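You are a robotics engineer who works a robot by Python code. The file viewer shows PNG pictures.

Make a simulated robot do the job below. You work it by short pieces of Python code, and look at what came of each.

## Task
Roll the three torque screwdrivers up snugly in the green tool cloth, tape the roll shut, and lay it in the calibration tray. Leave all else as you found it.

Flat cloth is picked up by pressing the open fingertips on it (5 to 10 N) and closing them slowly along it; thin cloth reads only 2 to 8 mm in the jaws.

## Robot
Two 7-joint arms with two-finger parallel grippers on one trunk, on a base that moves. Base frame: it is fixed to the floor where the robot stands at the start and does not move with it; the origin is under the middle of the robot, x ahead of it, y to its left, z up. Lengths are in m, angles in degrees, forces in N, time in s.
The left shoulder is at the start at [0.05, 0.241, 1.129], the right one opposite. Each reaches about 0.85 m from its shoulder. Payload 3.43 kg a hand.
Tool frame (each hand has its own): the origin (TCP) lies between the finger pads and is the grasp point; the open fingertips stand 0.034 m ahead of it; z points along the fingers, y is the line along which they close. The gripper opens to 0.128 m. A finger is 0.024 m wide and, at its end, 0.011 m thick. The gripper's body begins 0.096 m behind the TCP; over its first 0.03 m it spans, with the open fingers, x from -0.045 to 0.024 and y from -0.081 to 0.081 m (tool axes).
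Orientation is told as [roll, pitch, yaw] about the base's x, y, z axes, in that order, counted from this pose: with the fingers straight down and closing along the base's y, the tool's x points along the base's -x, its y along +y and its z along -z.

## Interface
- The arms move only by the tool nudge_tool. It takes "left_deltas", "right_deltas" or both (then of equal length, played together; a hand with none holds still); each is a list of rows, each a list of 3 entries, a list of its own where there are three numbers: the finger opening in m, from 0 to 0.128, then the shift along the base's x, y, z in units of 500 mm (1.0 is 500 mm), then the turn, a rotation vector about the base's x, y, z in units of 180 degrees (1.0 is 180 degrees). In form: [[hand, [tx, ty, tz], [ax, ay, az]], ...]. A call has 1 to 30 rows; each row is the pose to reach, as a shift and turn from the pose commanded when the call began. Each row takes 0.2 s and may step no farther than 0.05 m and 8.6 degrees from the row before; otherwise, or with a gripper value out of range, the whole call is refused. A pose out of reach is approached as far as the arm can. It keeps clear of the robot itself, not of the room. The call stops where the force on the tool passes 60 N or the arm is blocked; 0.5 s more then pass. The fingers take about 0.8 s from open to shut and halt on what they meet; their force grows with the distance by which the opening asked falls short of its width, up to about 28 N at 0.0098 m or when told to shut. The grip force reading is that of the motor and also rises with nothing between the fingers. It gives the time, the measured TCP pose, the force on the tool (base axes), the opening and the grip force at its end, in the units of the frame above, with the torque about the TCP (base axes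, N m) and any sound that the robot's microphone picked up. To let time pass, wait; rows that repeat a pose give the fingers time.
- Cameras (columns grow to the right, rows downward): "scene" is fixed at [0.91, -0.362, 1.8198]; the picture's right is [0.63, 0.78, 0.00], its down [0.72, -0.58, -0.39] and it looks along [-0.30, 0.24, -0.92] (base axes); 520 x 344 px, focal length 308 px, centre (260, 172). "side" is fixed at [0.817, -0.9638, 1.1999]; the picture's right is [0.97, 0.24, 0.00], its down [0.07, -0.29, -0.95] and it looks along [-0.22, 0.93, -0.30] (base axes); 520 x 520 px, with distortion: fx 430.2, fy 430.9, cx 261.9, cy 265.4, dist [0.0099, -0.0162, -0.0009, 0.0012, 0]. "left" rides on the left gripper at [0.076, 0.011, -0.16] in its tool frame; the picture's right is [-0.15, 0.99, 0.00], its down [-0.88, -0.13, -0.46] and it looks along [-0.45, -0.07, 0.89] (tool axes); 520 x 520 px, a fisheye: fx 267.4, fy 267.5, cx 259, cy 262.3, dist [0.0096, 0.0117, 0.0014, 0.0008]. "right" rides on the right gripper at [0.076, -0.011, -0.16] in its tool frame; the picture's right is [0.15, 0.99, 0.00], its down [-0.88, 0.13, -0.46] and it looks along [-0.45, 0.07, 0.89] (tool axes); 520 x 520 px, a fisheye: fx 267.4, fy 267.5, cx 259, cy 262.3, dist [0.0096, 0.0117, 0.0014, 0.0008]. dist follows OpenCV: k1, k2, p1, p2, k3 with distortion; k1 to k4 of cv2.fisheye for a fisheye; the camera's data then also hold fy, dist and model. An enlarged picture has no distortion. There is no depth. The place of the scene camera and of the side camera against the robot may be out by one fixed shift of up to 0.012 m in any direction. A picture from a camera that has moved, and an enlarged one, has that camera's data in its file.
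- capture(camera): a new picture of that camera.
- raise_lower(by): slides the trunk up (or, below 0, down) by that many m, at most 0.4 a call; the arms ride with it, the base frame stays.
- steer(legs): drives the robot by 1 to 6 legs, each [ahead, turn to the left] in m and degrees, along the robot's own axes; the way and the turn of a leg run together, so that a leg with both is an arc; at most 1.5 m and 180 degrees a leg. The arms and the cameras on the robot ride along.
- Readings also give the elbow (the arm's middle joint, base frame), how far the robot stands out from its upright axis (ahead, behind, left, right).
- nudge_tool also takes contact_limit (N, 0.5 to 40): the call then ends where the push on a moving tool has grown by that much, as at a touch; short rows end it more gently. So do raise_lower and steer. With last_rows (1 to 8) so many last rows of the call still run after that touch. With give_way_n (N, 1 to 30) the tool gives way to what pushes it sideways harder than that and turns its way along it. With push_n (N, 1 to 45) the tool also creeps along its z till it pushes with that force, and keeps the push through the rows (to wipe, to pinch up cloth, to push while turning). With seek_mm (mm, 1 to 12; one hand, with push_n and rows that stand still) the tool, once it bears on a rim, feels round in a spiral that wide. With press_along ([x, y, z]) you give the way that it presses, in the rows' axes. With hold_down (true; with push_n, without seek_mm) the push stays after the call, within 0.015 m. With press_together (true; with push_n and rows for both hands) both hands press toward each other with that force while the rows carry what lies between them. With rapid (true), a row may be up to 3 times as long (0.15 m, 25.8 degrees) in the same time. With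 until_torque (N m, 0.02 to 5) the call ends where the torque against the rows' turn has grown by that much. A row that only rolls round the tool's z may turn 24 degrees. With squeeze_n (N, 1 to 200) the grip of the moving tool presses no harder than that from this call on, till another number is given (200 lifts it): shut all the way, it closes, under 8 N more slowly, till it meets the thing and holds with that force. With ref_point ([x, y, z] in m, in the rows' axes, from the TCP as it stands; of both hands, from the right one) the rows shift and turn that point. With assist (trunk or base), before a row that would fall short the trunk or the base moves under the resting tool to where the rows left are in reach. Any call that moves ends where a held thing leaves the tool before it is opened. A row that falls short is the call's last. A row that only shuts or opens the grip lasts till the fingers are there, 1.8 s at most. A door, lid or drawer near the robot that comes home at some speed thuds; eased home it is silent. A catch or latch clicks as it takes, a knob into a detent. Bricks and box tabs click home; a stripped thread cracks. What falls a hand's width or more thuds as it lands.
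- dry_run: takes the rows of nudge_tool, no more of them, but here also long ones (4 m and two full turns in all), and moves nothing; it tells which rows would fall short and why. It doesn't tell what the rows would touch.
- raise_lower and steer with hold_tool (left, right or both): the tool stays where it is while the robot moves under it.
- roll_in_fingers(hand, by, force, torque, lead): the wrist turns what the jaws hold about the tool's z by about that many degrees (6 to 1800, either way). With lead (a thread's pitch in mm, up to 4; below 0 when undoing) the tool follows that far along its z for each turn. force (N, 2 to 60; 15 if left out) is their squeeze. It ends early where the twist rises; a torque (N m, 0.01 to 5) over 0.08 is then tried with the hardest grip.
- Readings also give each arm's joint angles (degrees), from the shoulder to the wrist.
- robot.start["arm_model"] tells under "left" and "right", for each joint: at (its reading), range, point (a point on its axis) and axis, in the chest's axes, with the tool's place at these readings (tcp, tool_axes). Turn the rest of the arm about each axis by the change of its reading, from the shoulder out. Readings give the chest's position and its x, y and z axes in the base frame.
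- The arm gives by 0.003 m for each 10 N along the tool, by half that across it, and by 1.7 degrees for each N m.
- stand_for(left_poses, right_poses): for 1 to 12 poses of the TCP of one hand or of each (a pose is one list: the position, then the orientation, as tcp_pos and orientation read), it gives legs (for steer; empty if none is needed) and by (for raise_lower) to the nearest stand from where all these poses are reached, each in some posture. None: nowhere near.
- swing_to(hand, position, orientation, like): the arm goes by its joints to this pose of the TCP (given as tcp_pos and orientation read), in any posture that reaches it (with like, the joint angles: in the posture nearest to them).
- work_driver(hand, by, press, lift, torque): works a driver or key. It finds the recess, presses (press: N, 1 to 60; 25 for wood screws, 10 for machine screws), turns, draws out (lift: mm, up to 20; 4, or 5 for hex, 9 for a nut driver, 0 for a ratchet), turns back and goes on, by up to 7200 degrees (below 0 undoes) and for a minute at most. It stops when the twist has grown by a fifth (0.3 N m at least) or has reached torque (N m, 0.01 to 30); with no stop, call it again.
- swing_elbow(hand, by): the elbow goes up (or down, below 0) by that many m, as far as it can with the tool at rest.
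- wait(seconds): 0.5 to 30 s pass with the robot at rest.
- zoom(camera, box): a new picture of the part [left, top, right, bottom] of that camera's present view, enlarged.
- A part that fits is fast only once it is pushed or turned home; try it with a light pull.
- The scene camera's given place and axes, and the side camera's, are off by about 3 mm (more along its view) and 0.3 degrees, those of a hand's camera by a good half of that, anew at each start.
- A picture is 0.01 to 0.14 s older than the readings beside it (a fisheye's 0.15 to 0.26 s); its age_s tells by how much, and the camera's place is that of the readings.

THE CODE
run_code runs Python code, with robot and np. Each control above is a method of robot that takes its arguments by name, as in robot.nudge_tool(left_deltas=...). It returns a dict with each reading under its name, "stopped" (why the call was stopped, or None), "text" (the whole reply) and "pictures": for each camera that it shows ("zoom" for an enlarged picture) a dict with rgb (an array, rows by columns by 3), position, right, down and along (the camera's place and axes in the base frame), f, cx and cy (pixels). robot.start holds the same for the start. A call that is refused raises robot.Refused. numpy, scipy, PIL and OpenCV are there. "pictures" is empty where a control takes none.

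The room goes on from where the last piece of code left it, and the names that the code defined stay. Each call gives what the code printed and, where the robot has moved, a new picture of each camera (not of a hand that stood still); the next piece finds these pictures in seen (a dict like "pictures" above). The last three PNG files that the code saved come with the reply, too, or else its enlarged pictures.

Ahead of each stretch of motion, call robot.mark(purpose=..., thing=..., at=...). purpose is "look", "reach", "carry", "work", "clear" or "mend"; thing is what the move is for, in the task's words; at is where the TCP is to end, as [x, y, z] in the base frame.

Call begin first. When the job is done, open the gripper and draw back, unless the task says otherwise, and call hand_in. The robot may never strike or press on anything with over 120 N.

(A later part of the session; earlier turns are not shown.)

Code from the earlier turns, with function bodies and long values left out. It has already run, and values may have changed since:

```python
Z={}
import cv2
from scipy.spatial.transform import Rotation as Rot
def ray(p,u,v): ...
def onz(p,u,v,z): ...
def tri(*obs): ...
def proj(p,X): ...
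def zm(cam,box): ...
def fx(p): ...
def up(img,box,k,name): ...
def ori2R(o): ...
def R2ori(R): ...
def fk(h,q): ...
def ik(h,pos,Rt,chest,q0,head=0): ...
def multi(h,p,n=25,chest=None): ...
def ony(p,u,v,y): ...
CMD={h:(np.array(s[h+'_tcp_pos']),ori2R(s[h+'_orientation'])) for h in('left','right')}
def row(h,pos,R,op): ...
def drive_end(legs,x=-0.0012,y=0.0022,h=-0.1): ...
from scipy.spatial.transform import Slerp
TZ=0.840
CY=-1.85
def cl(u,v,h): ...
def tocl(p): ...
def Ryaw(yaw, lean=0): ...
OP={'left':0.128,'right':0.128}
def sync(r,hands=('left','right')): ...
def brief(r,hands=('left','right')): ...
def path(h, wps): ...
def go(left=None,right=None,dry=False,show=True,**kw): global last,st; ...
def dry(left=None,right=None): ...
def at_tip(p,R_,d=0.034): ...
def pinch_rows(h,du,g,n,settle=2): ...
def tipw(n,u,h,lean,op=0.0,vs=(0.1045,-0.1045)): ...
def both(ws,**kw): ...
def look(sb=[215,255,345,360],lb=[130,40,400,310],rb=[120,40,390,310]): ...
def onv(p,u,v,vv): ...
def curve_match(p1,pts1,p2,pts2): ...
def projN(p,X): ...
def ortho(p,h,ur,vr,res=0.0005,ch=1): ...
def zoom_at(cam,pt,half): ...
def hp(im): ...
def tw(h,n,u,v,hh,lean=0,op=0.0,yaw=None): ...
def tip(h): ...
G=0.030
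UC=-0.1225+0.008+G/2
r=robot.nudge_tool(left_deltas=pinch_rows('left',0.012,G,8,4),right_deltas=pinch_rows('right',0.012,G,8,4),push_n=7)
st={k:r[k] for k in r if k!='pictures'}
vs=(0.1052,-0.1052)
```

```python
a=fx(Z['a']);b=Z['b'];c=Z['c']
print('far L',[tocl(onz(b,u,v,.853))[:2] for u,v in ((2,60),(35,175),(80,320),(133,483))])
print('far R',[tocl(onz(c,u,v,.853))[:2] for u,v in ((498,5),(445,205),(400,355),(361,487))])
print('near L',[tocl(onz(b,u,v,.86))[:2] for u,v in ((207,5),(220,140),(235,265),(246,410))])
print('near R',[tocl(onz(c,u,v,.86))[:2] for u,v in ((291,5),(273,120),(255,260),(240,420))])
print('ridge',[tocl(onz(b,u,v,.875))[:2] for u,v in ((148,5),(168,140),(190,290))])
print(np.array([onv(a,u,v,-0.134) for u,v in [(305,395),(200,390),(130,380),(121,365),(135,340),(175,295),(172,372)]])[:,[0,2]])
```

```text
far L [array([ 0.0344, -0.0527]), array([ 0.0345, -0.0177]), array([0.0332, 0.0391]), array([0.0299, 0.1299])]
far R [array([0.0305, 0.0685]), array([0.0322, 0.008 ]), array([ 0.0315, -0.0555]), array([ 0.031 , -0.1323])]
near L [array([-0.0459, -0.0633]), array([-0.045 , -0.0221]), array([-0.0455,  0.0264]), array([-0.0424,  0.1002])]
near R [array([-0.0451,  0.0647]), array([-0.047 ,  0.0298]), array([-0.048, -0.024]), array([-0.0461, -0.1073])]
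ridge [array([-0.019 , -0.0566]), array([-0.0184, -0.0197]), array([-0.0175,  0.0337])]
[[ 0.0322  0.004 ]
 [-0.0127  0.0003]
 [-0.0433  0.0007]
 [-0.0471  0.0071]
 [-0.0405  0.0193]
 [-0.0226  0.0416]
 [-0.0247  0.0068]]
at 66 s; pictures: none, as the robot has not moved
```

```python
vs=(0.1068,-0.1065)
both([tipw(2,-0.014,0.027,-20,vs=vs)])
robot.mark(purpose='clear',thing='green tool cloth, outer flap',at=cl(0.01,0.12,0.09).tolist())
both([tipw(1,-0.011,0.026,-20,0.018,vs=vs),tipw(2,-0.005,0.026,-19,0.018,vs=vs),tipw(3,0.010,0.050,-12,0.018,vs=vs)])
look([200,260,320,350],lb=[170,40,420,290],rb=[110,40,360,290])
```

```text
t 67.1 stopped None
left [0.6251, -0.0542, 0.8993] cl [-0.0023  0.1063  0.0593] [20.2, 0.1, 88.3] F [-0.5, -0.3, -0.2] T [-0.02, 0.03, 0.04] op 0.0069 gf 17.5 q [101.5, 27.4, -106.0, 94.7, -62.2, 87.3, -27.0]
right [0.6187, -0.2648, 0.9001] cl [-0.0019 -0.1044  0.0601] [-19.8, -0.4, -92.0] F [-1.1, 0.8, 0.5] T [0.03, -0.02, -0.02] op 0.0017 gf 12.6 q [89.1, 28.1, -89.6, 94.2, -72.7, 98.3, -22.5]
>> left joints allow a turn about the tool's z of: [150.0, -220.0]
>> right joints allow a turn about the tool's z of: [220.0, -150.0]
left tip [-0.0141  0.1062  0.0274]
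right tip [-0.0134 -0.1046  0.0281]
t 68.8 stopped None
left [0.6465, -0.055, 0.9222] cl [0.0191 0.1062 0.0822] [12.1, 0.0, 88.3] F [0.2, -1.2, 0.6] T [0.0, -0.02, -0.03] op 0.0181 gf 0.0 q [106.4, 28.1, -106.1, 97.4, -65.4, 85.2, -24.9]
right [0.6393, -0.268, 0.9231] cl [ 0.0188 -0.107   0.0831] [-12.2, 0.2, -91.7] F [0.1, 0.0, 0.2] T [-0.02, 0.01, -0.01] op 0.0178 gf 0.1 q [92.5, 29.3, -88.0, 96.7, -76.0, 97.5, -21.9]
>> left joints allow a turn about the tool's z of: [150.0, -220.0]
>> right joints allow a turn about the tool's z of: [200.0, -150.0]
left tip [0.012  0.1062 0.049 ]
right tip [ 0.0116 -0.1069  0.0499]
at 69 s; pictures: scene, right, left, side, 156_zoom.png, 157_zoom.png, 158_zoom.png
```

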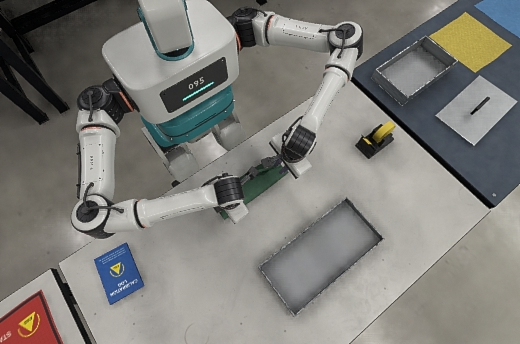

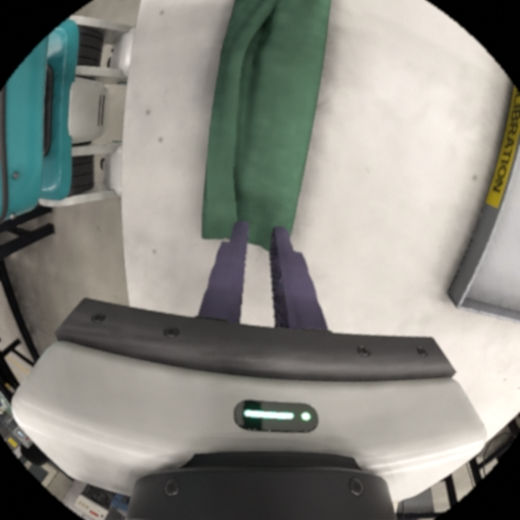

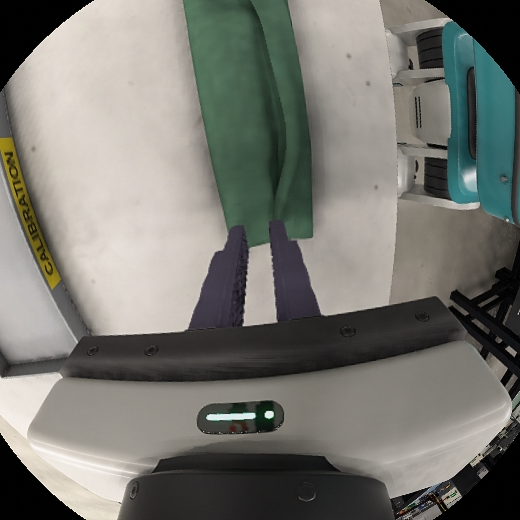

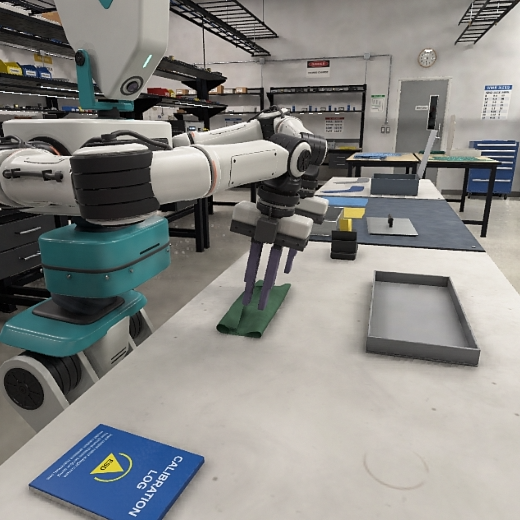

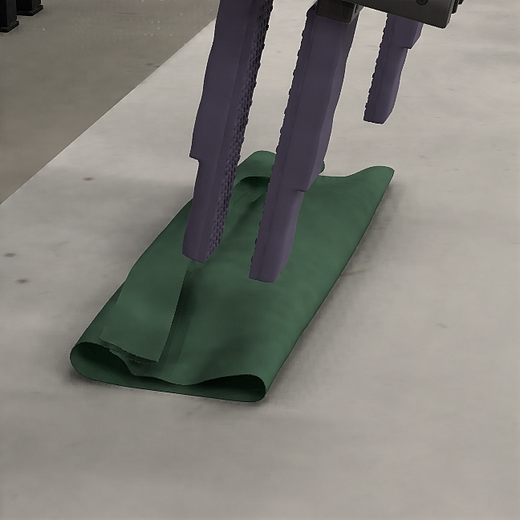

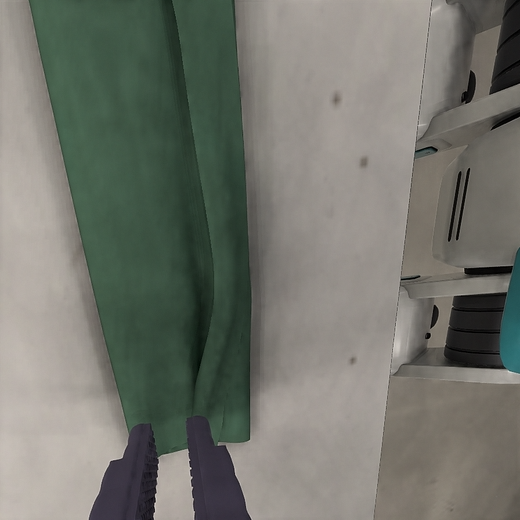

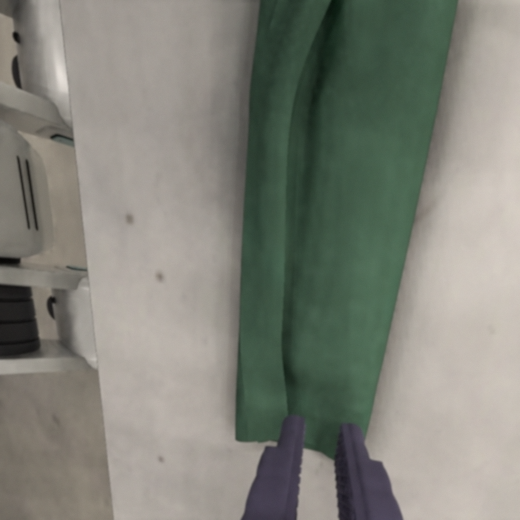

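```python
look([205,285,275,345],lb=[190,0,350,160],rb=[170,10,330,170])
a=fx(Z['a']);b=Z['b'];c=Z['c']
def orthoimg(p,h,ur=(-0.08,0.06),vr=(-0.145,0.145),res=0.0004,gain=1.6):
    im=ortho(p,h,ur,vr,res)
    im=np.clip(im*gain,0,255).astype(np.uint8).copy()
    for u in np.arange(np.ceil(ur[0]*100)/100,ur[1],0.01):
        x=int((u-ur[0])/res);cv2.line(im,(x,0),(x,8 if round(u*100)%5 else 18),(255,0,0),1)
        cv2.line(im,(x,im.shape[0]-1),(x,im.shape[0]-(9 if round(u*100)%5 else 19)),(255,0,0),1)
    for v in np.arange(np.ceil(vr[0]*100)/100,vr[1],0.01):
        y=int((v-vr[0])/res);cv2.line(im,(0,y),(8 if round(v*100)%5 else 18,y),(255,0,0),1)
    return im[::-1]
```

```text
at 69 s; pictures: 160_zoom.png, 161_zoom.png, 162_zoom.png
```

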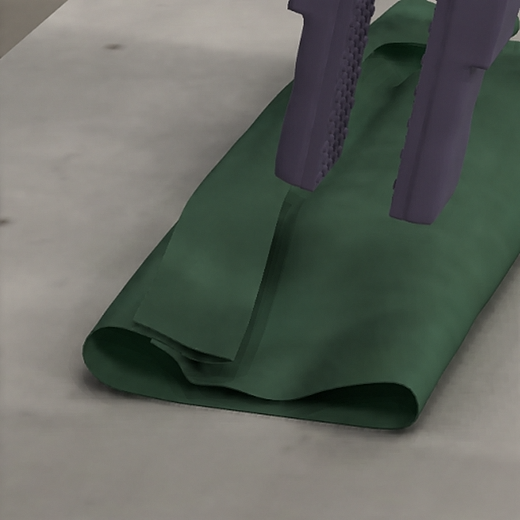

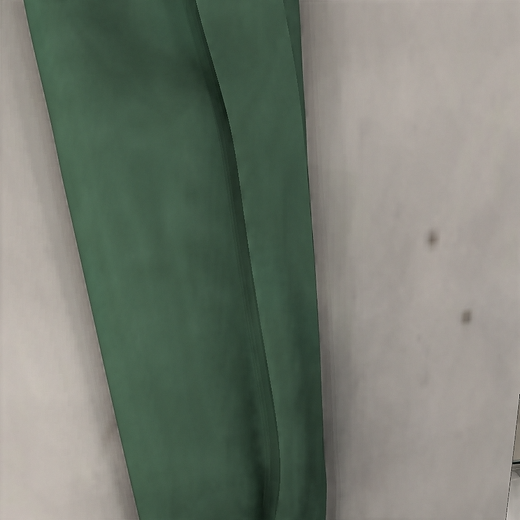

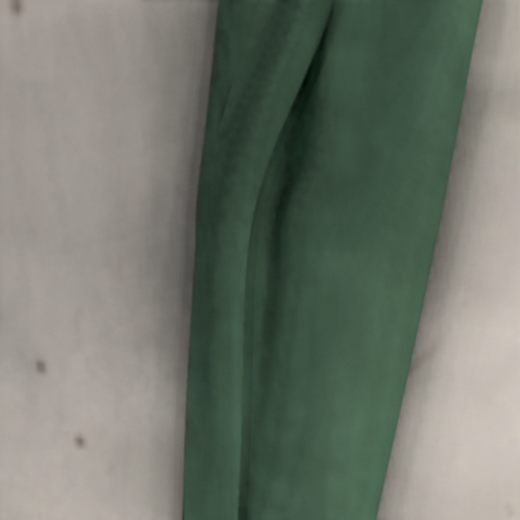

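```python
fl=[(197,5),(225,100),(240,190),(255,290),(272,400),(280,470)]
print('fold L h=.03',[tocl(onz(b,u,v,.870))[:2] for u,v in fl])
print('fold R h=.03',[tocl(onz(c,u,v,.870))[:2] for u,v in [(333,5),(290,105),(255,200),(245,290),(240,400),(238,510)]])
print(curve_match(b,fl[:3],a,[(235,360),(255,310),(270,255),(288,190)]))
print('near outline L',[tocl(onz(b,u,v,.862))[:2] for u,v in ((299,5),(306,150),(316,300),(327,480))])
print('near outline R',[tocl(onz(c,u,v,.862))[:2] for u,v in ((219,5),(198,190),(189,350),(183,510))])
print('far outline L',[tocl(onz(b,u,v,.853))[:2] for u,v in ((24,5),(60,170),(95,320),(137,515))])
print(np.array([onv(a,u,v,-0.134) for u,v in [(417,415),(400,383),(280,399),(205,383),(152,342),(235,360),(132,321),(105,327),(83,352),(110,387),(250,410)]])[:,[0,2]])
print('side silhouette',[onv(a,u,v,vv) for u,v,vv in ((178,220,-0.078),(200,183,-0.06))])
```

```text
fold L h=.03 [array([-0.0131, -0.0936]), array([-0.0188, -0.074 ]), array([-0.0209, -0.0532]), array([-0.0229, -0.0266]), array([-0.0257,  0.0077]), array([-0.0266,  0.033 ])]
fold R h=.03 [array([-0.0079,  0.084 ]), array([-0.0175,  0.0631]), array([-0.0259,  0.0403]), array([-0.0266,  0.0163]), array([-0.0247, -0.0173]), array([-0.0212, -0.0568])]
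[[-0.0146 -0.097   0.0241  0.    ]
 [-0.0183 -0.074   0.0297  0.0005]
 [-0.0241 -0.0576  0.0187  0.    ]]
near outline L [array([-0.0483, -0.0975]), array([-0.0483, -0.0649]), array([-0.0494, -0.0237]), array([-0.0507,  0.0402])]
near outline R [array([-0.0456,  0.087 ]), array([-0.0494,  0.044 ]), array([-0.0497, -0.0028]), array([-0.0487, -0.0621])]
far outline L [array([ 0.0365, -0.1047]), array([ 0.0365, -0.0686]), array([ 0.0357, -0.0278]), array([0.0358, 0.0417])]
[[ 0.0337  0.0048]
 [ 0.0296  0.0126]
 [-0.0002  0.0045]
 [-0.0191  0.0062]
 [-0.0324  0.0153]
 [-0.0114  0.0133]
 [-0.0373  0.0202]
 [-0.0443  0.0178]
 [-0.0502  0.0104]
 [-0.0435  0.0019]
 [-0.0078  0.0005]]
side silhouette [array([-0.0456, -0.078 ,  0.0222]), array([-0.0458, -0.06  ,  0.0251])]
at 69 s; pictures: none, as the robot has not moved
```

```python
TAB=np.array([0.7593,0.1875,0.9627]);TB=np.array([0.7595,0.218,0.9244])
robot.mark(purpose='work',thing='green tool cloth, stroke the outer edge over',at=cl(-0.08,-0.025,0.04).tolist())
wl=[(4,cl(0.05,0.175,0.13),Ryaw(112),0.03),(6,cl(0.11,0.25,0.215),Ryaw(155),0.03)]
wr=[tw('right',1,0.006,-0.107,0.054,-7,0.0),tw('right',4,-0.045,-0.075,0.052,15),tw('right',3,-0.070,-0.035,0.026,25),tw('right',2,-0.068,-0.025,0.009,25)]
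go(left=wl,right=wr,dry=True)
r=go(left=wl,right=wr);sync(st);print(tip('right'))
look([195,275,285,345],lb=[100,0,400,300],rb=[190,110,350,270])
```

```text
left 10 max step 0.023 7.2
right 10 max step 0.0225 5.5
every row is in reach
t 71.3 stopped None
left [0.7401, 0.0855, 1.0558] cl [0.1081 0.2496 0.2158] [-0.1, 0.0, 154.9] F [0.6, 0.0, -0.4] T [-0.01, 0.01, 0.03] op 0.0301 gf 0.2 q [123.3, 40.6, -110.0, 83.9, -65.7, 95.5, 17.2]
right [0.541, -0.1832, 0.8794] cl [-0.0822 -0.0254  0.0394] [25.2, 0.0, -91.9] F [0.3, -0.5, 0.5] T [0.01, -0.02, -0.01] op 0.0 gf 21.8 q [94.6, 11.4, -100.4, 134.8, -114.3, 94.1, 34.1]
>> left joints allow a turn about the tool's z of: [190.0, -160.0]
>> right joints allow a turn about the tool's z of: [150.0, -220.0]
[-0.0677 -0.0254  0.0086]
at 71 s; pictures: scene, right, left, side, 165_zoom.png, 166_zoom.png, 167_zoom.png
```

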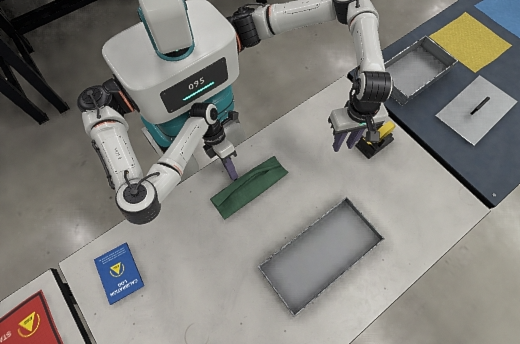

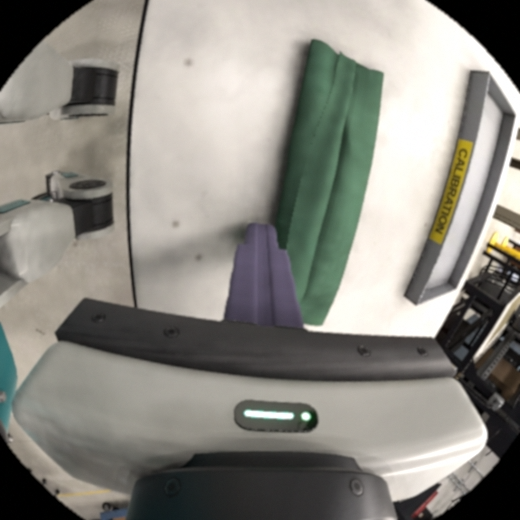

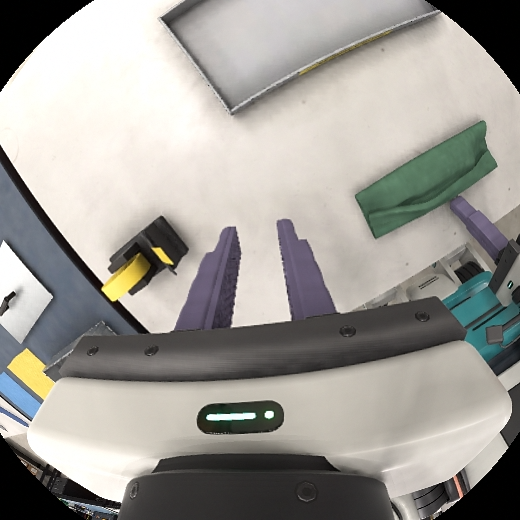

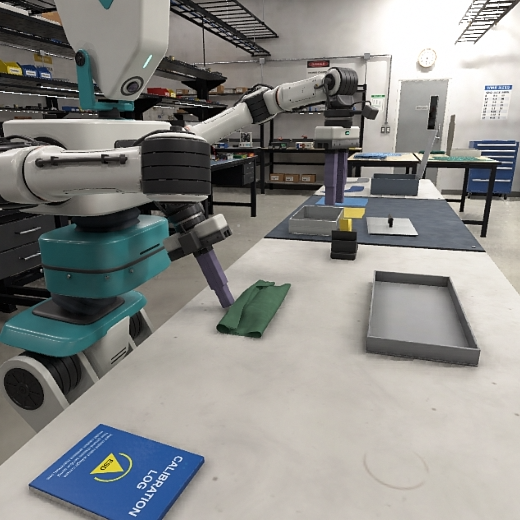

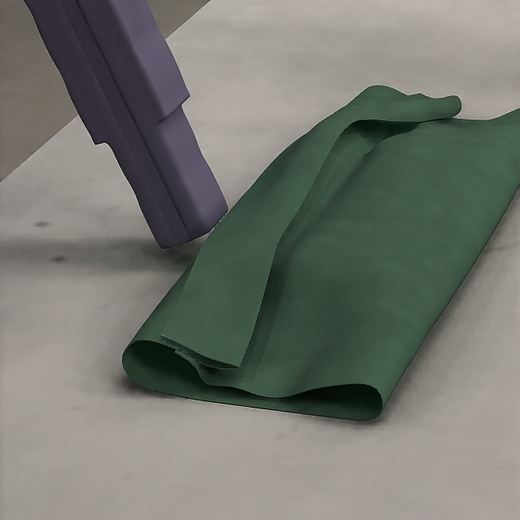

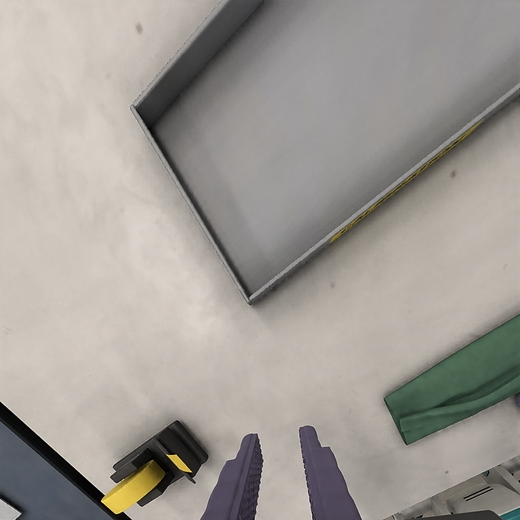

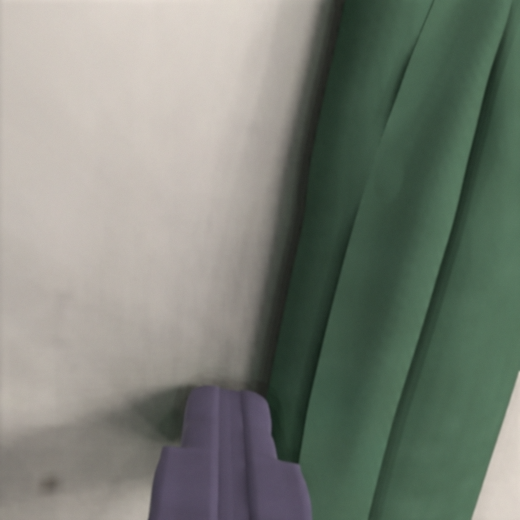

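```python
a=fx(Z['a']);c=Z['c']
print(curve_match(c,[(300,460),(320,350),(355,215)],a,[(163,335),(190,272),(215,228),(250,188),(290,145)]))
print('fold',curve_match(c,[(372,510),(405,385),(440,275),(470,150)],a,[(240,366),(262,295),(280,240),(320,172),(345,130),(370,120)]))
for h in (0.006,0.010): print('wall',[tocl(onz(c,u,v,TZ+h))[:2] for u,v in ((270,385),(287,295),(310,170))])
for h in (0.02,0.025): print('edge',[tocl(onz(c,u,v,TZ+h))[:2] for u,v in ((300,460),(320,350),(355,215))])
```

```text
[[-0.0486 -0.0309  0.0214  0.0001]
 [-0.0492  0.0005  0.0205  0.0001]
 [-0.0483  0.0338  0.0207  0.0008]]
fold [[-0.0222 -0.0467  0.026   0.0001]
 [-0.0244 -0.0066  0.0279  0.    ]
 [-0.0253  0.0233  0.0305  0.0001]
 [-0.023   0.0519  0.0266  0.0001]]
wall [array([-0.0532, -0.0145]), array([-0.0531,  0.0109]), array([-0.0531,  0.0418])]
wall [array([-0.0557, -0.0129]), array([-0.0556,  0.0118]), array([-0.0556,  0.042 ])]
edge [array([-0.0476, -0.0316]), array([-0.0487,  0.0003]), array([-0.0469,  0.0341])]
edge [array([-0.0511, -0.029 ]), array([-0.0522,  0.0019]), array([-0.0504,  0.0346])]
at 71 s; pictures: none, as the robot has not moved
```

```python
def cornerw(n,u,h,lean,v=-0.02,op=0.0):
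    a_=np.radians(lean)
    return tw('right',n,u-0.011*np.cos(a_),v,h-0.011*np.sin(a_),lean,op)
wr=[cornerw(2,-0.0462,0.0125,25,-0.023),cornerw(2,-0.0448,0.0195,23),cornerw(2,-0.041,0.0255,18),cornerw(2,-0.034,0.0295,11),cornerw(2,-0.020,0.0300,3),cornerw(3,0.005,0.0295,0),cornerw(3,0.030,0.0295,0)]
r=go(right=wr,contact_limit=4);sync(st);print(tip('right'))
look([200,265,310,345],lb=[345,105,515,255],rb=[150,40,370,300])
```

```text
t 76.3 stopped None
right [0.6416, -0.18, 0.9048] cl [ 0.0182 -0.0189  0.0648] [0.0, -0.2, -91.7] F [-0.3, 0.3, 0.9] T [0.01, 0.02, 0.0] op 0.0 gf 22.1 q [93.0, 17.1, -90.8, 99.4, -87.2, 89.7, -8.2]
>> right joints allow a turn about the tool's z of: [180.0, -160.0]
[ 0.0182 -0.019   0.0308]
at 76 s; pictures: scene, right, side, 170_zoom.png, 171_zoom.png, 172_zoom.png
```

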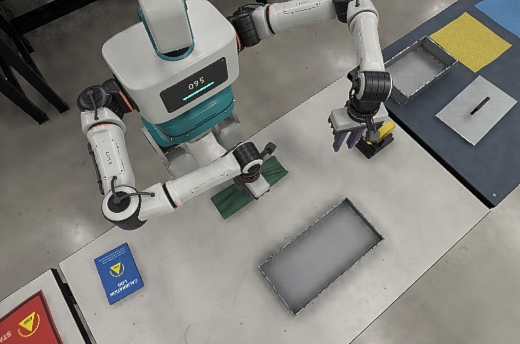

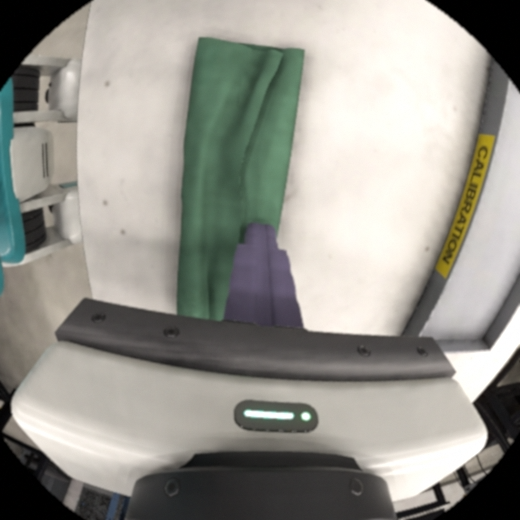

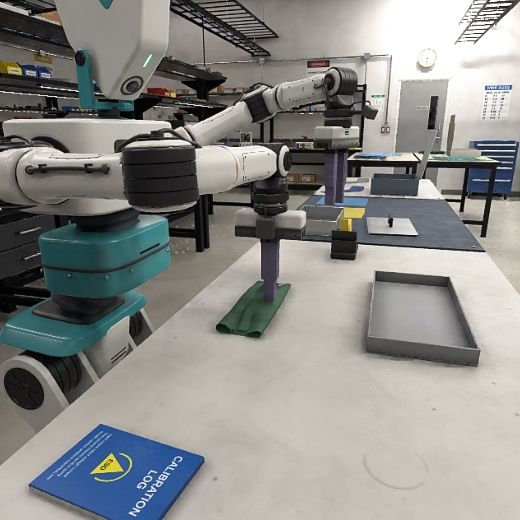

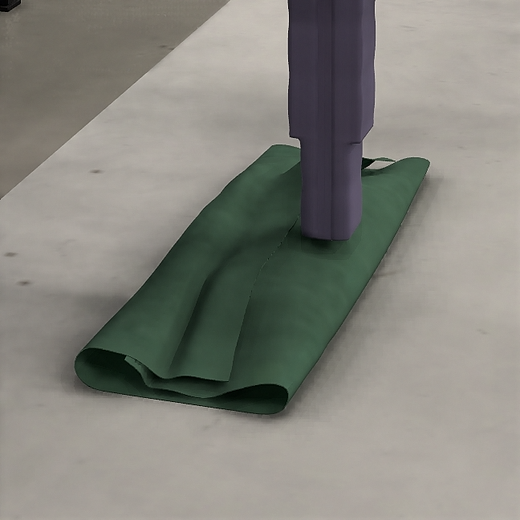

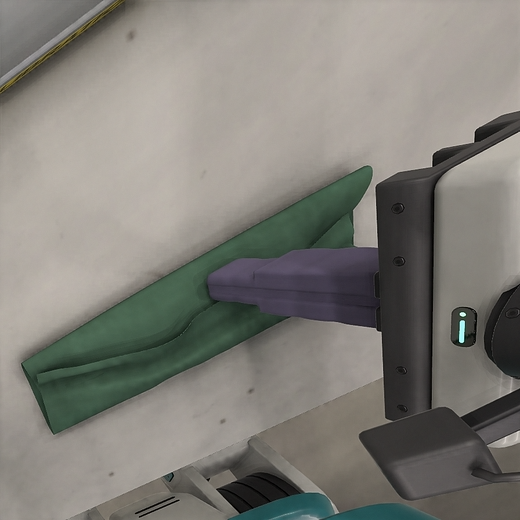

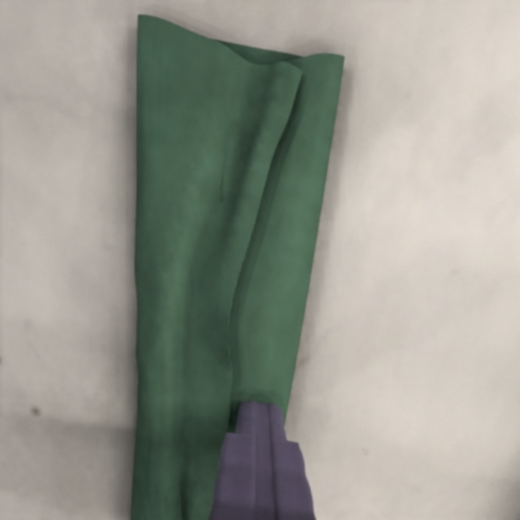

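```python
a=fx(Z['a']);c=Z['c'];b=Z['b']
print('seam',curve_match(c,[(232,380),(232,330),(245,260),(270,170)],b,[(212,305),(190,320),(178,335),(150,347),(100,362),(40,377)]))
print('seam side',[tocl(onz(a,u,v,.8675))[:2] for u,v in ((295,226),(262,268),(248,310))])
print('near wall',[tocl(onz(c,u,v,.852))[:2] for u,v in ((132,510),(137,350),(137,280),(136,150),(138,20))])
print('far wall',[tocl(onz(c,u,v,.852))[:2] for u,v in ((288,425),(305,320),(325,190),(343,60))])
print(np.array([onv(a,u,v,-0.134) for u,v in [(288,398),(270,384),(230,380),(170,378),(125,355),(90,349),(75,367),(95,388),(270,414)]])[:,[0,2]])
Z['tp']=zm('left',[100,200,200,300])
Z['d']=zm('scene',[205,150,295,225])
```

```text
seam [[0.0043 0.0033 0.0379 0.0001]
 [0.0018 0.0278 0.0468 0.    ]
 [0.0039 0.0552 0.0473 0.0001]
 [0.0091 0.0865 0.0408 0.0001]]
seam side [array([ 0.0034, -0.0157]), array([ 0.0026, -0.0629]), array([ 0.0089, -0.1038])]
near wall [array([-0.05  , -0.0978]), array([-0.0477,  0.0046]), array([-0.048 ,  0.0385]), array([-0.0489,  0.0898]), array([-0.0484,  0.1302])]
far wall [array([ 0.0385, -0.0255]), array([0.0367, 0.0322]), array([0.0345, 0.0876]), array([0.032 , 0.1306])]
[[ 0.0333  0.008 ]
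 [ 0.0264  0.0128]
 [ 0.0109  0.0124]
 [-0.0127  0.0102]
 [-0.0305  0.0174]
 [-0.0445  0.0181]
 [-0.0508  0.0098]
 [-0.043   0.002 ]
 [ 0.0263  0.0005]]
at 76 s; pictures: 174_zoom.png, 175_zoom.png
```

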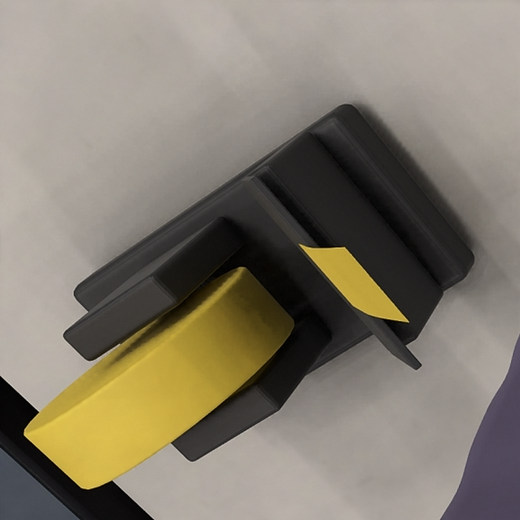

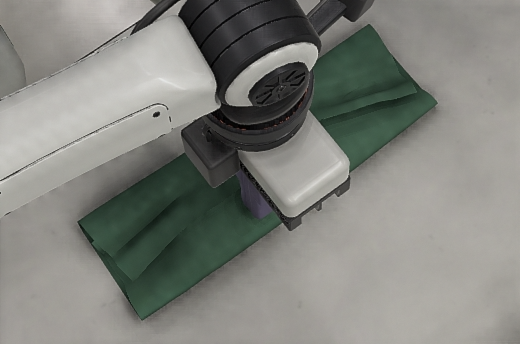

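```python
tp=Z['tp'];D,DS=fx(Z['d2_scene']),fx(Z['d2_side'])
print('top +x',tri((tp,346,248),(DS,294,77),(D,198,205)))
print('top -x',tri((tp,409,321),(DS,201,72),(D,160,168)))
print('base +x',tri((tp,299,244),(D,226,212)))
print('blade +x',tri((tp,249,177),(DS,383,205),(D,261,253)),'blade -x',tri((tp,420,368),(DS,118,189),(D,145,141)))
ch=np.array(st['chest position']);q0=np.array(st['left_joint angles'])
for yaw,lean in ((270,-15),(270,-30),(270,-40),(90,-30),(90,-40),(90,40)):
    R_=Ryaw(yaw+CY,lean)
    for u,h in ((-0.005,0.055),(0.03,0.032)):
        q=q0.copy();q[6]=150 if yaw==270 else 0
        q,e,ea=ik('left',at_tip(cl(u,-0.015,h),R_),R_,ch,q,head=-2.2);print(yaw,lean,u,q.round(0),round(e,1),round(ea,1))
```

```text
top +x (array([0.7707, 0.1894, 0.9621]), [0.0015, 0.0021, 0.0024])
top -x (array([0.7474, 0.1899, 0.9622]), [0.0016, 0.002, 0.0023])
base +x (array([0.7714, 0.2311, 0.9089]), [0.0017, 0.0017])
blade +x (array([0.7964, 0.2194, 0.9229]), [0.0019, 0.0003, 0.0019]) blade -x (array([0.7257, 0.2199, 0.9238]), [0.0021, 0.002, 0.0024])
270 -15 -0.005 [ 107.    7. -106.   83.  -57.   83.  160.] 0.0 0.0
270 -15 0.03 [ 103.    5. -107.   74.  -59.   85.  154.] 0.0 0.0
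270 -30 -0.005 [  99.    2. -105.   64.  -49.   96.  150.] 0.0 0.0
270 -30 0.03 [  95.   -3. -106.   50.  -52.  100.  142.] 0.0 0.0
270 -40 -0.005 [  94.   -3. -104.   49.  -46.  107.  143.] 0.0 0.0
270 -40 0.03 [  88.  -13. -104.   24.  -53.  114.  131.] 0.0 0.0
90 -30 -0.005 [  97.    3. -101.   64.  -53.   98.  -29.] 0.0 0.0
90 -30 0.03 [  94.   -2. -103.   50.  -55.  101.  -37.] 0.0 0.0
90 -40 -0.005 [  92.   -3. -101.   49.  -49.  108.  -35.] 0.0 0.0
90 -40 0.03 [  88.  -13. -102.   24.  -55.  115.  -49.] 0.0 0.0
90 40 -0.005 [ 111.    0. -108.  127. -115.   88.   41.] 0.0 0.0
90 40 0.03 [ 107.    2. -112.  122. -121.   85.   36.] 0.0 0.0
at 76 s; pictures: none, as the robot has not moved
```

```python
TAB=np.array([0.7590,0.1897,0.9622])
RT=ori2R([-39,0,179]);tz=RT[:,2];print(tz)
robot.mark(purpose='reach',thing='tape strip',at=(TAB+tz*(0.018-0.034)).tolist())
wl=[(4,at_tip(TAB-tz*0.06,ori2R([-22,0,170])),ori2R([-22,0,170]),0.03),(4,at_tip(TAB-tz*0.012,RT),RT,0.03)]
go(left=wl,dry=True)
r=go(left=wl);sync(st)
Z['b']=zm('left',[190,150,330,290]);Z['a']=zm('side',[310,185,380,255]);Z['d']=zm('scene',[340,100,410,165])
```

```text
[ 0.011   0.6292 -0.7771]
left 8 max step 0.0177 6.6
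every row is in reach
t 78.4 stopped None
left [0.7588, 0.162, 0.9989] cl [0.1243 0.3267 0.1589] [-39.1, 0.0, 179.1] F [0.2, 0.9, 0.4] T [-0.02, 0.06, 0.02] op 0.0301 gf 0.2 q [121.4, 26.7, -128.3, 85.1, -85.8, 100.9, 46.9]
>> left joints allow a turn about the tool's z of: [210.0, -120.0]
at 78 s; pictures: scene, left, side, 178_zoom.png, 179_zoom.png, 180_zoom.png
```

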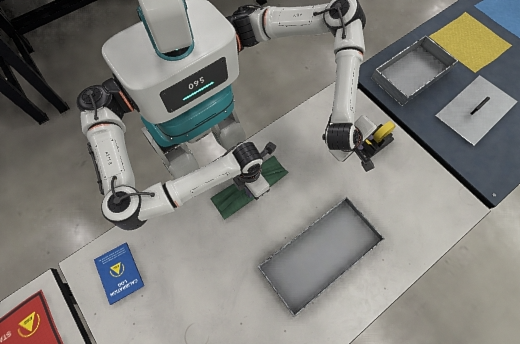

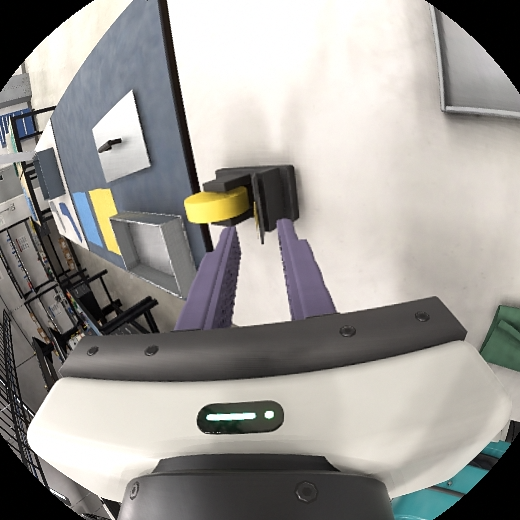

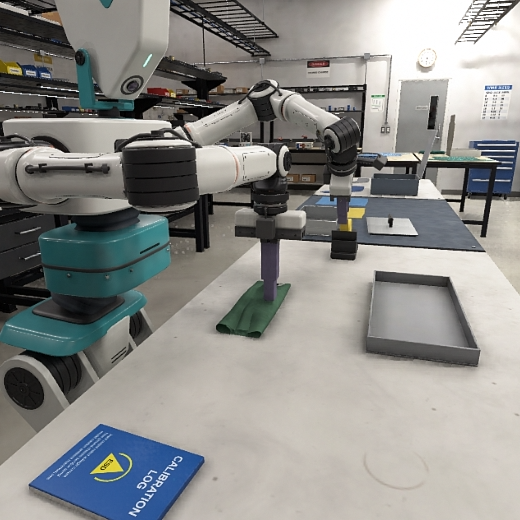

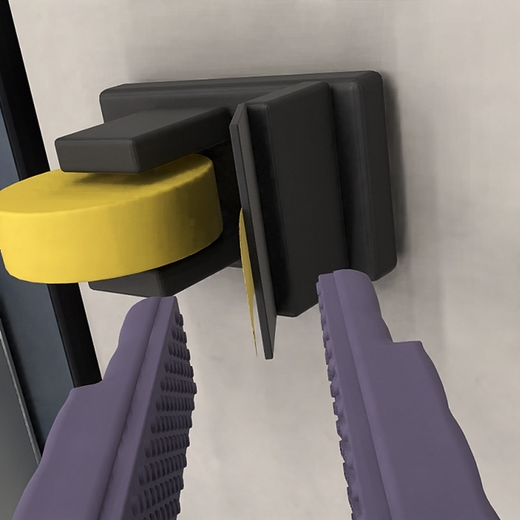

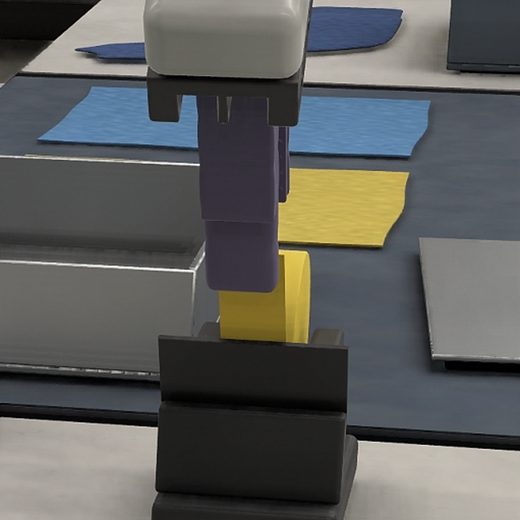

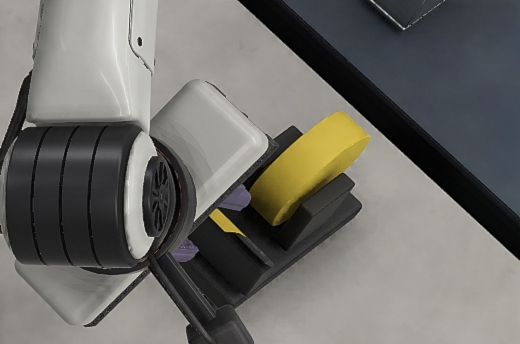

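```python
b=Z['b']
print('pred',proj(b,TAB+[0.012,0,0]),proj(b,TAB-[0.012,0,0]))
x,res=tri((b,256,357),(Z['tp'],409,321));print(x,res, CMD['left'][1].T@(x-CMD['left'][0]))
```

```text
pred [248.2224 267.2975] [264.1542 361.5704]
[0.747  0.1928 0.9611] [0.0004, 0.0004] [-0.0123  0.0001  0.0487]
at 78 s; pictures: none, as the robot has not moved
```

```python
p0,Rr=CMD['left']
r=go(left=[(4,p0+Rr[:,2]*0.032,None,0.03)]);sync(st)
r=go(left=[(1,None,None,0.0)],squeeze_n=200);sync(st)
Z['b']=zm('left',[190,150,330,290]);Z['a']=zm('side',[310,185,380,255])
```

```text
t 79.6 stopped None
left [0.7603, 0.1828, 0.9733] cl [0.1251 0.3475 0.1333] [-39.1, -0.1, 179.0] F [-0.2, -0.3, -0.2] T [0.0, 0.02, -0.02] op 0.0301 gf 0.0 q [119.5, 29.4, -129.9, 86.4, -88.4, 98.1, 46.8]
>> left joints allow a turn about the tool's z of: [210.0, -120.0]
t 80.3 stopped None
left [0.7603, 0.1829, 0.9735] cl [0.1251 0.3476 0.1335] [-38.9, -0.1, 179.0] F [0.6, -0.6, 0.0] T [0.0, -0.02, 0.0] op 0.0016 gf 27.8 q [119.5, 29.4, -129.9, 86.4, -88.4, 98.1, 46.9]
>> left joints allow a turn about the tool's z of: [210.0, -120.0]
at 80 s; pictures: scene, left, side, 184_zoom.png, 185_zoom.png
```

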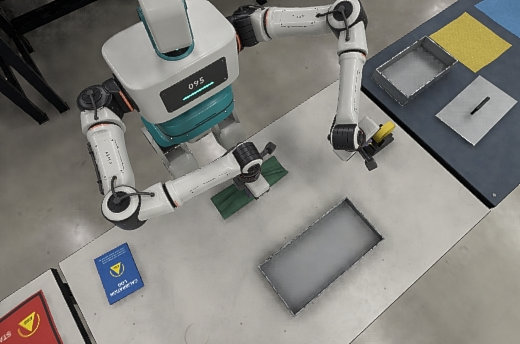

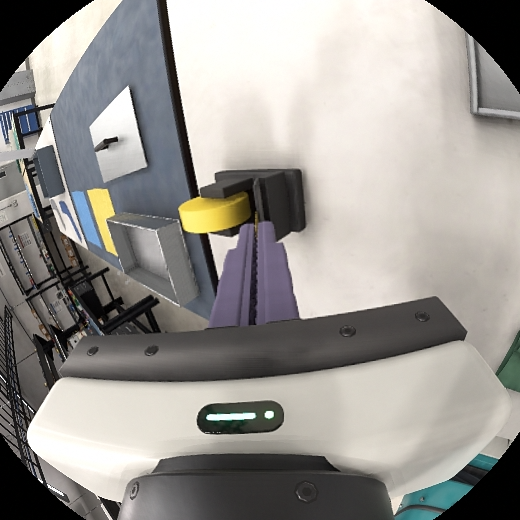

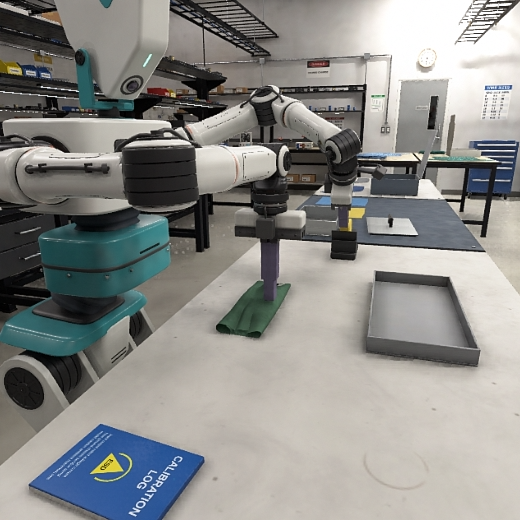

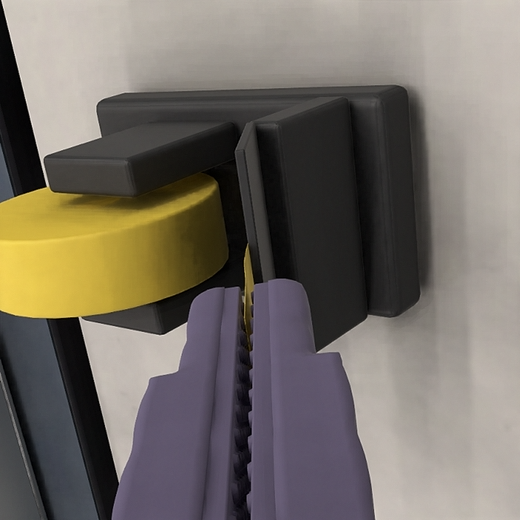

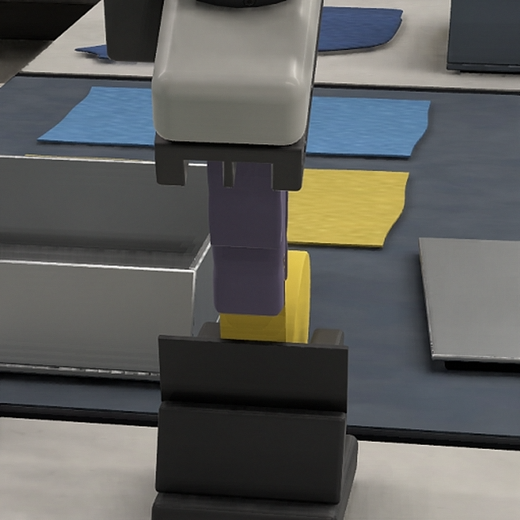

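```python
p0,Rr=CMD['left'];tz=Rr[:,2];nn=np.array([0,-tz[2],tz[1]]);print(nn)
robot.mark(purpose='work',thing='tape strip, peel off the dispenser',at=(p0+nn*0.055).tolist())
r=go(left=[(2,p0+nn*0.016+tz*0.004,None,0.0),(2,p0+nn*0.032+tz*0.006,None,0.0),(3,p0+nn*0.052-tz*0.004,None,0.0)],contact_limit=6);sync(st)
Z['b']=zm('left',[190,130,330,270]);Z['a']=zm('side',[310,185,380,255]);Z['d']=zm('scene',[345,95,415,160])
```

```text
[0.     0.7782 0.6279]
t 83.0 stopped None
left [0.7581, 0.2201, 1.0088] cl [0.1217 0.3847 0.1688] [-38.9, -0.1, 179.0] F [0.3, 0.3, 1.1] T [-0.05, 0.0, 0.03] op 0.0016 gf 27.9 q [124.2, 34.2, -130.4, 86.5, -89.6, 100.2, 40.7]
>> left joints allow a turn about the tool's z of: [210.0, -130.0]
at 83 s; pictures: scene, left, side, 188_zoom.png, 189_zoom.png, 190_zoom.png
```

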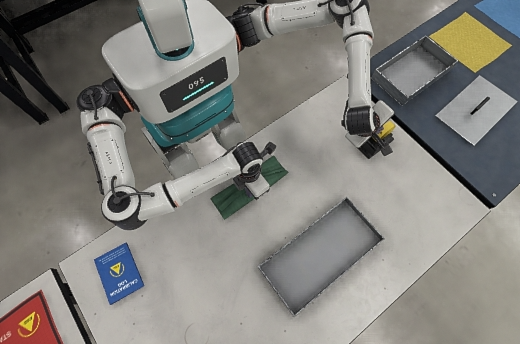

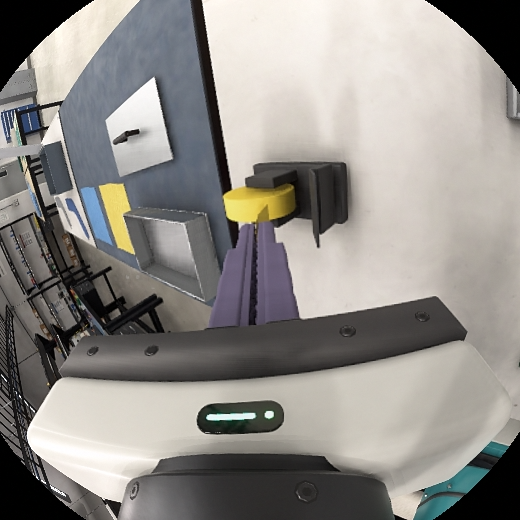

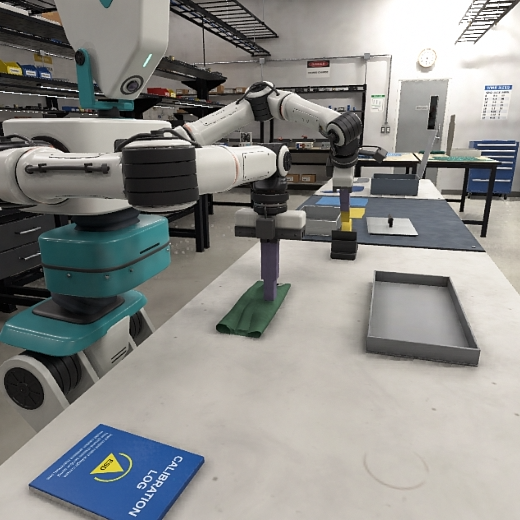

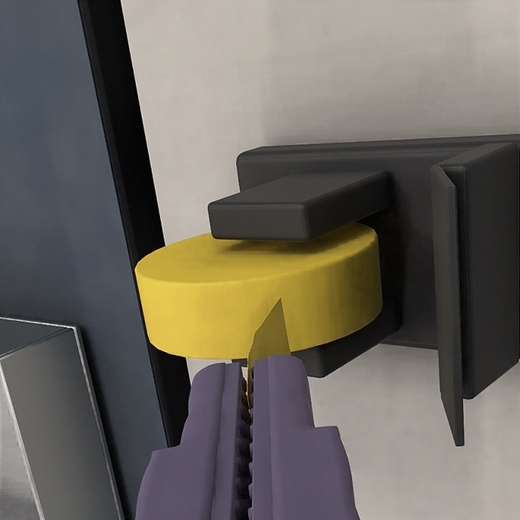

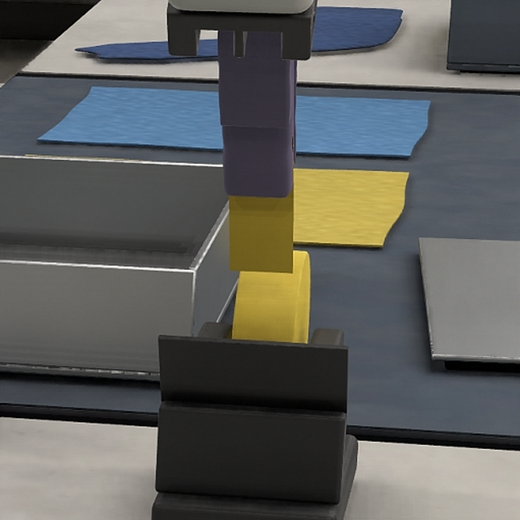

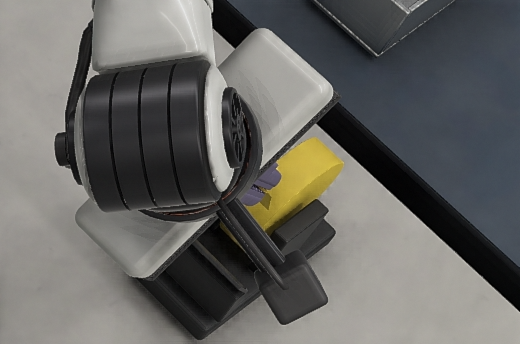

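```python
x,res=tri((Z['b'],281,297),(fx(Z['a']),293,272));print(x,res, CMD['left'][1].T@(x-CMD['left'][0]))
print(CMD['left'][1][:,1])
```

```text
[0.7726 0.2627 0.9414] [0.0011, 0.0011] [0.0139 0.0089 0.0794]
[-0.0147 -0.7781 -0.628 ]
at 83 s; pictures: none, as the robot has not moved
```

```python
VT=-0.007
def lw(n,u,h,lean,v=VT,op=0.0): return tw('left',n,u,v,h,lean,op,yaw=270)
def rw(n,u,h,lean,v=VT,op=0.0): return tw('right',n,u,v,h,lean,op)
Rm=Slerp([0,1],Rot.from_matrix(np.array([CMD['left'][1],Ryaw(270+CY,-38)])))
wl=[(2,CMD['left'][0]+[-0.005,-0.012,0.022],Rm(0.1).as_matrix(),0.0),(7,cl(0.07,0.16,0.175),Rm(0.62).as_matrix(),0.0),(5,at_tip(cl(0.0,0.01,0.095),Rm(1).as_matrix()),Rm(1).as_matrix(),0.0),lw(3,-0.008,0.078,-38)]
wr=[rw(2,0.008,0.042,3,-0.018),rw(5,-0.055,0.058,26,-0.010)]
go(left=wl,right=wr,dry=True)
for lr in (26,20,15):
    go(left=wl+[lw(3,0.012,0.043,-38),lw(3,0.012,0.043,-38)],right=wr+[rw(13,-0.055,0.058,26,-0.010),rw(3,-0.020,0.028+0.011*np.sin(np.radians(lr)),lr)],dry=True)
```

```text
left 17 max step 0.0401 6.8
right 17 max step 0.0208 4.6
every row is in reach
left 23 max step 0.0401 6.8
right 23 max step 0.0209 4.6
every row is in reach
left 23 max step 0.0401 6.8
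right 23 max step 0.0209 4.6
every row is in reach
left 23 max step 0.0401 6.8
right 23 max step 0.0209 4.6
every row is in reach
at 83 s; pictures: scene, side
```

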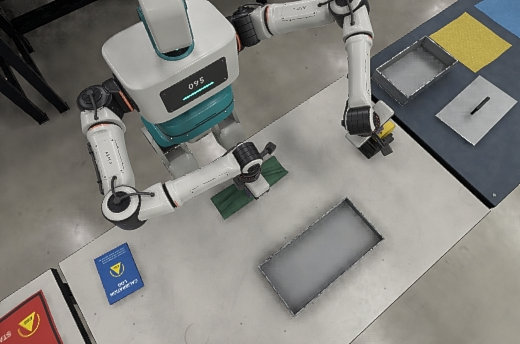

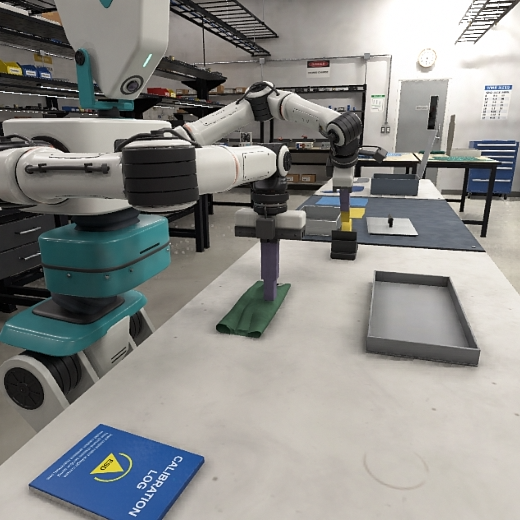

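```python
robot.mark(purpose='carry',thing='tape strip',at=wl[-1][1].tolist())
r=go(left=wl,right=wr);sync(st);print(tip('left'),tip('right'))
look([215,250,305,330],lb=[190,130,330,270],rb=[190,130,350,290])
```

```text
t 87.1 stopped None
left [0.6363, -0.1703, 0.9442] cl [ 0.0126 -0.0094  0.1042] [-38.0, -0.1, -92.0] F [0.0, 0.6, -0.2] T [-0.01, 0.0, -0.04] op 0.0016 gf 28.1 q [108.3, -5.3, -126.6, 54.9, -23.8, 98.9, 135.8]
right [0.5542, -0.1697, 0.9277] cl [-0.0695 -0.0114  0.0877] [25.8, 0.4, -91.8] F [0.0, -0.5, 0.2] T [-0.01, -0.01, 0.01] op 0.0 gf 21.8 q [100.9, 11.2, -93.8, 132.0, -105.6, 94.4, 30.5]
>> left joints allow a turn about the tool's z of: [320.0, -40.0]
>> right joints allow a turn about the tool's z of: [150.0, -200.0]
[-0.0083 -0.0094  0.0774] [-0.0547 -0.0112  0.0571]
at 87 s; pictures: scene, right, left, side, 198_zoom.png, 199_zoom.png, 200_zoom.png
```

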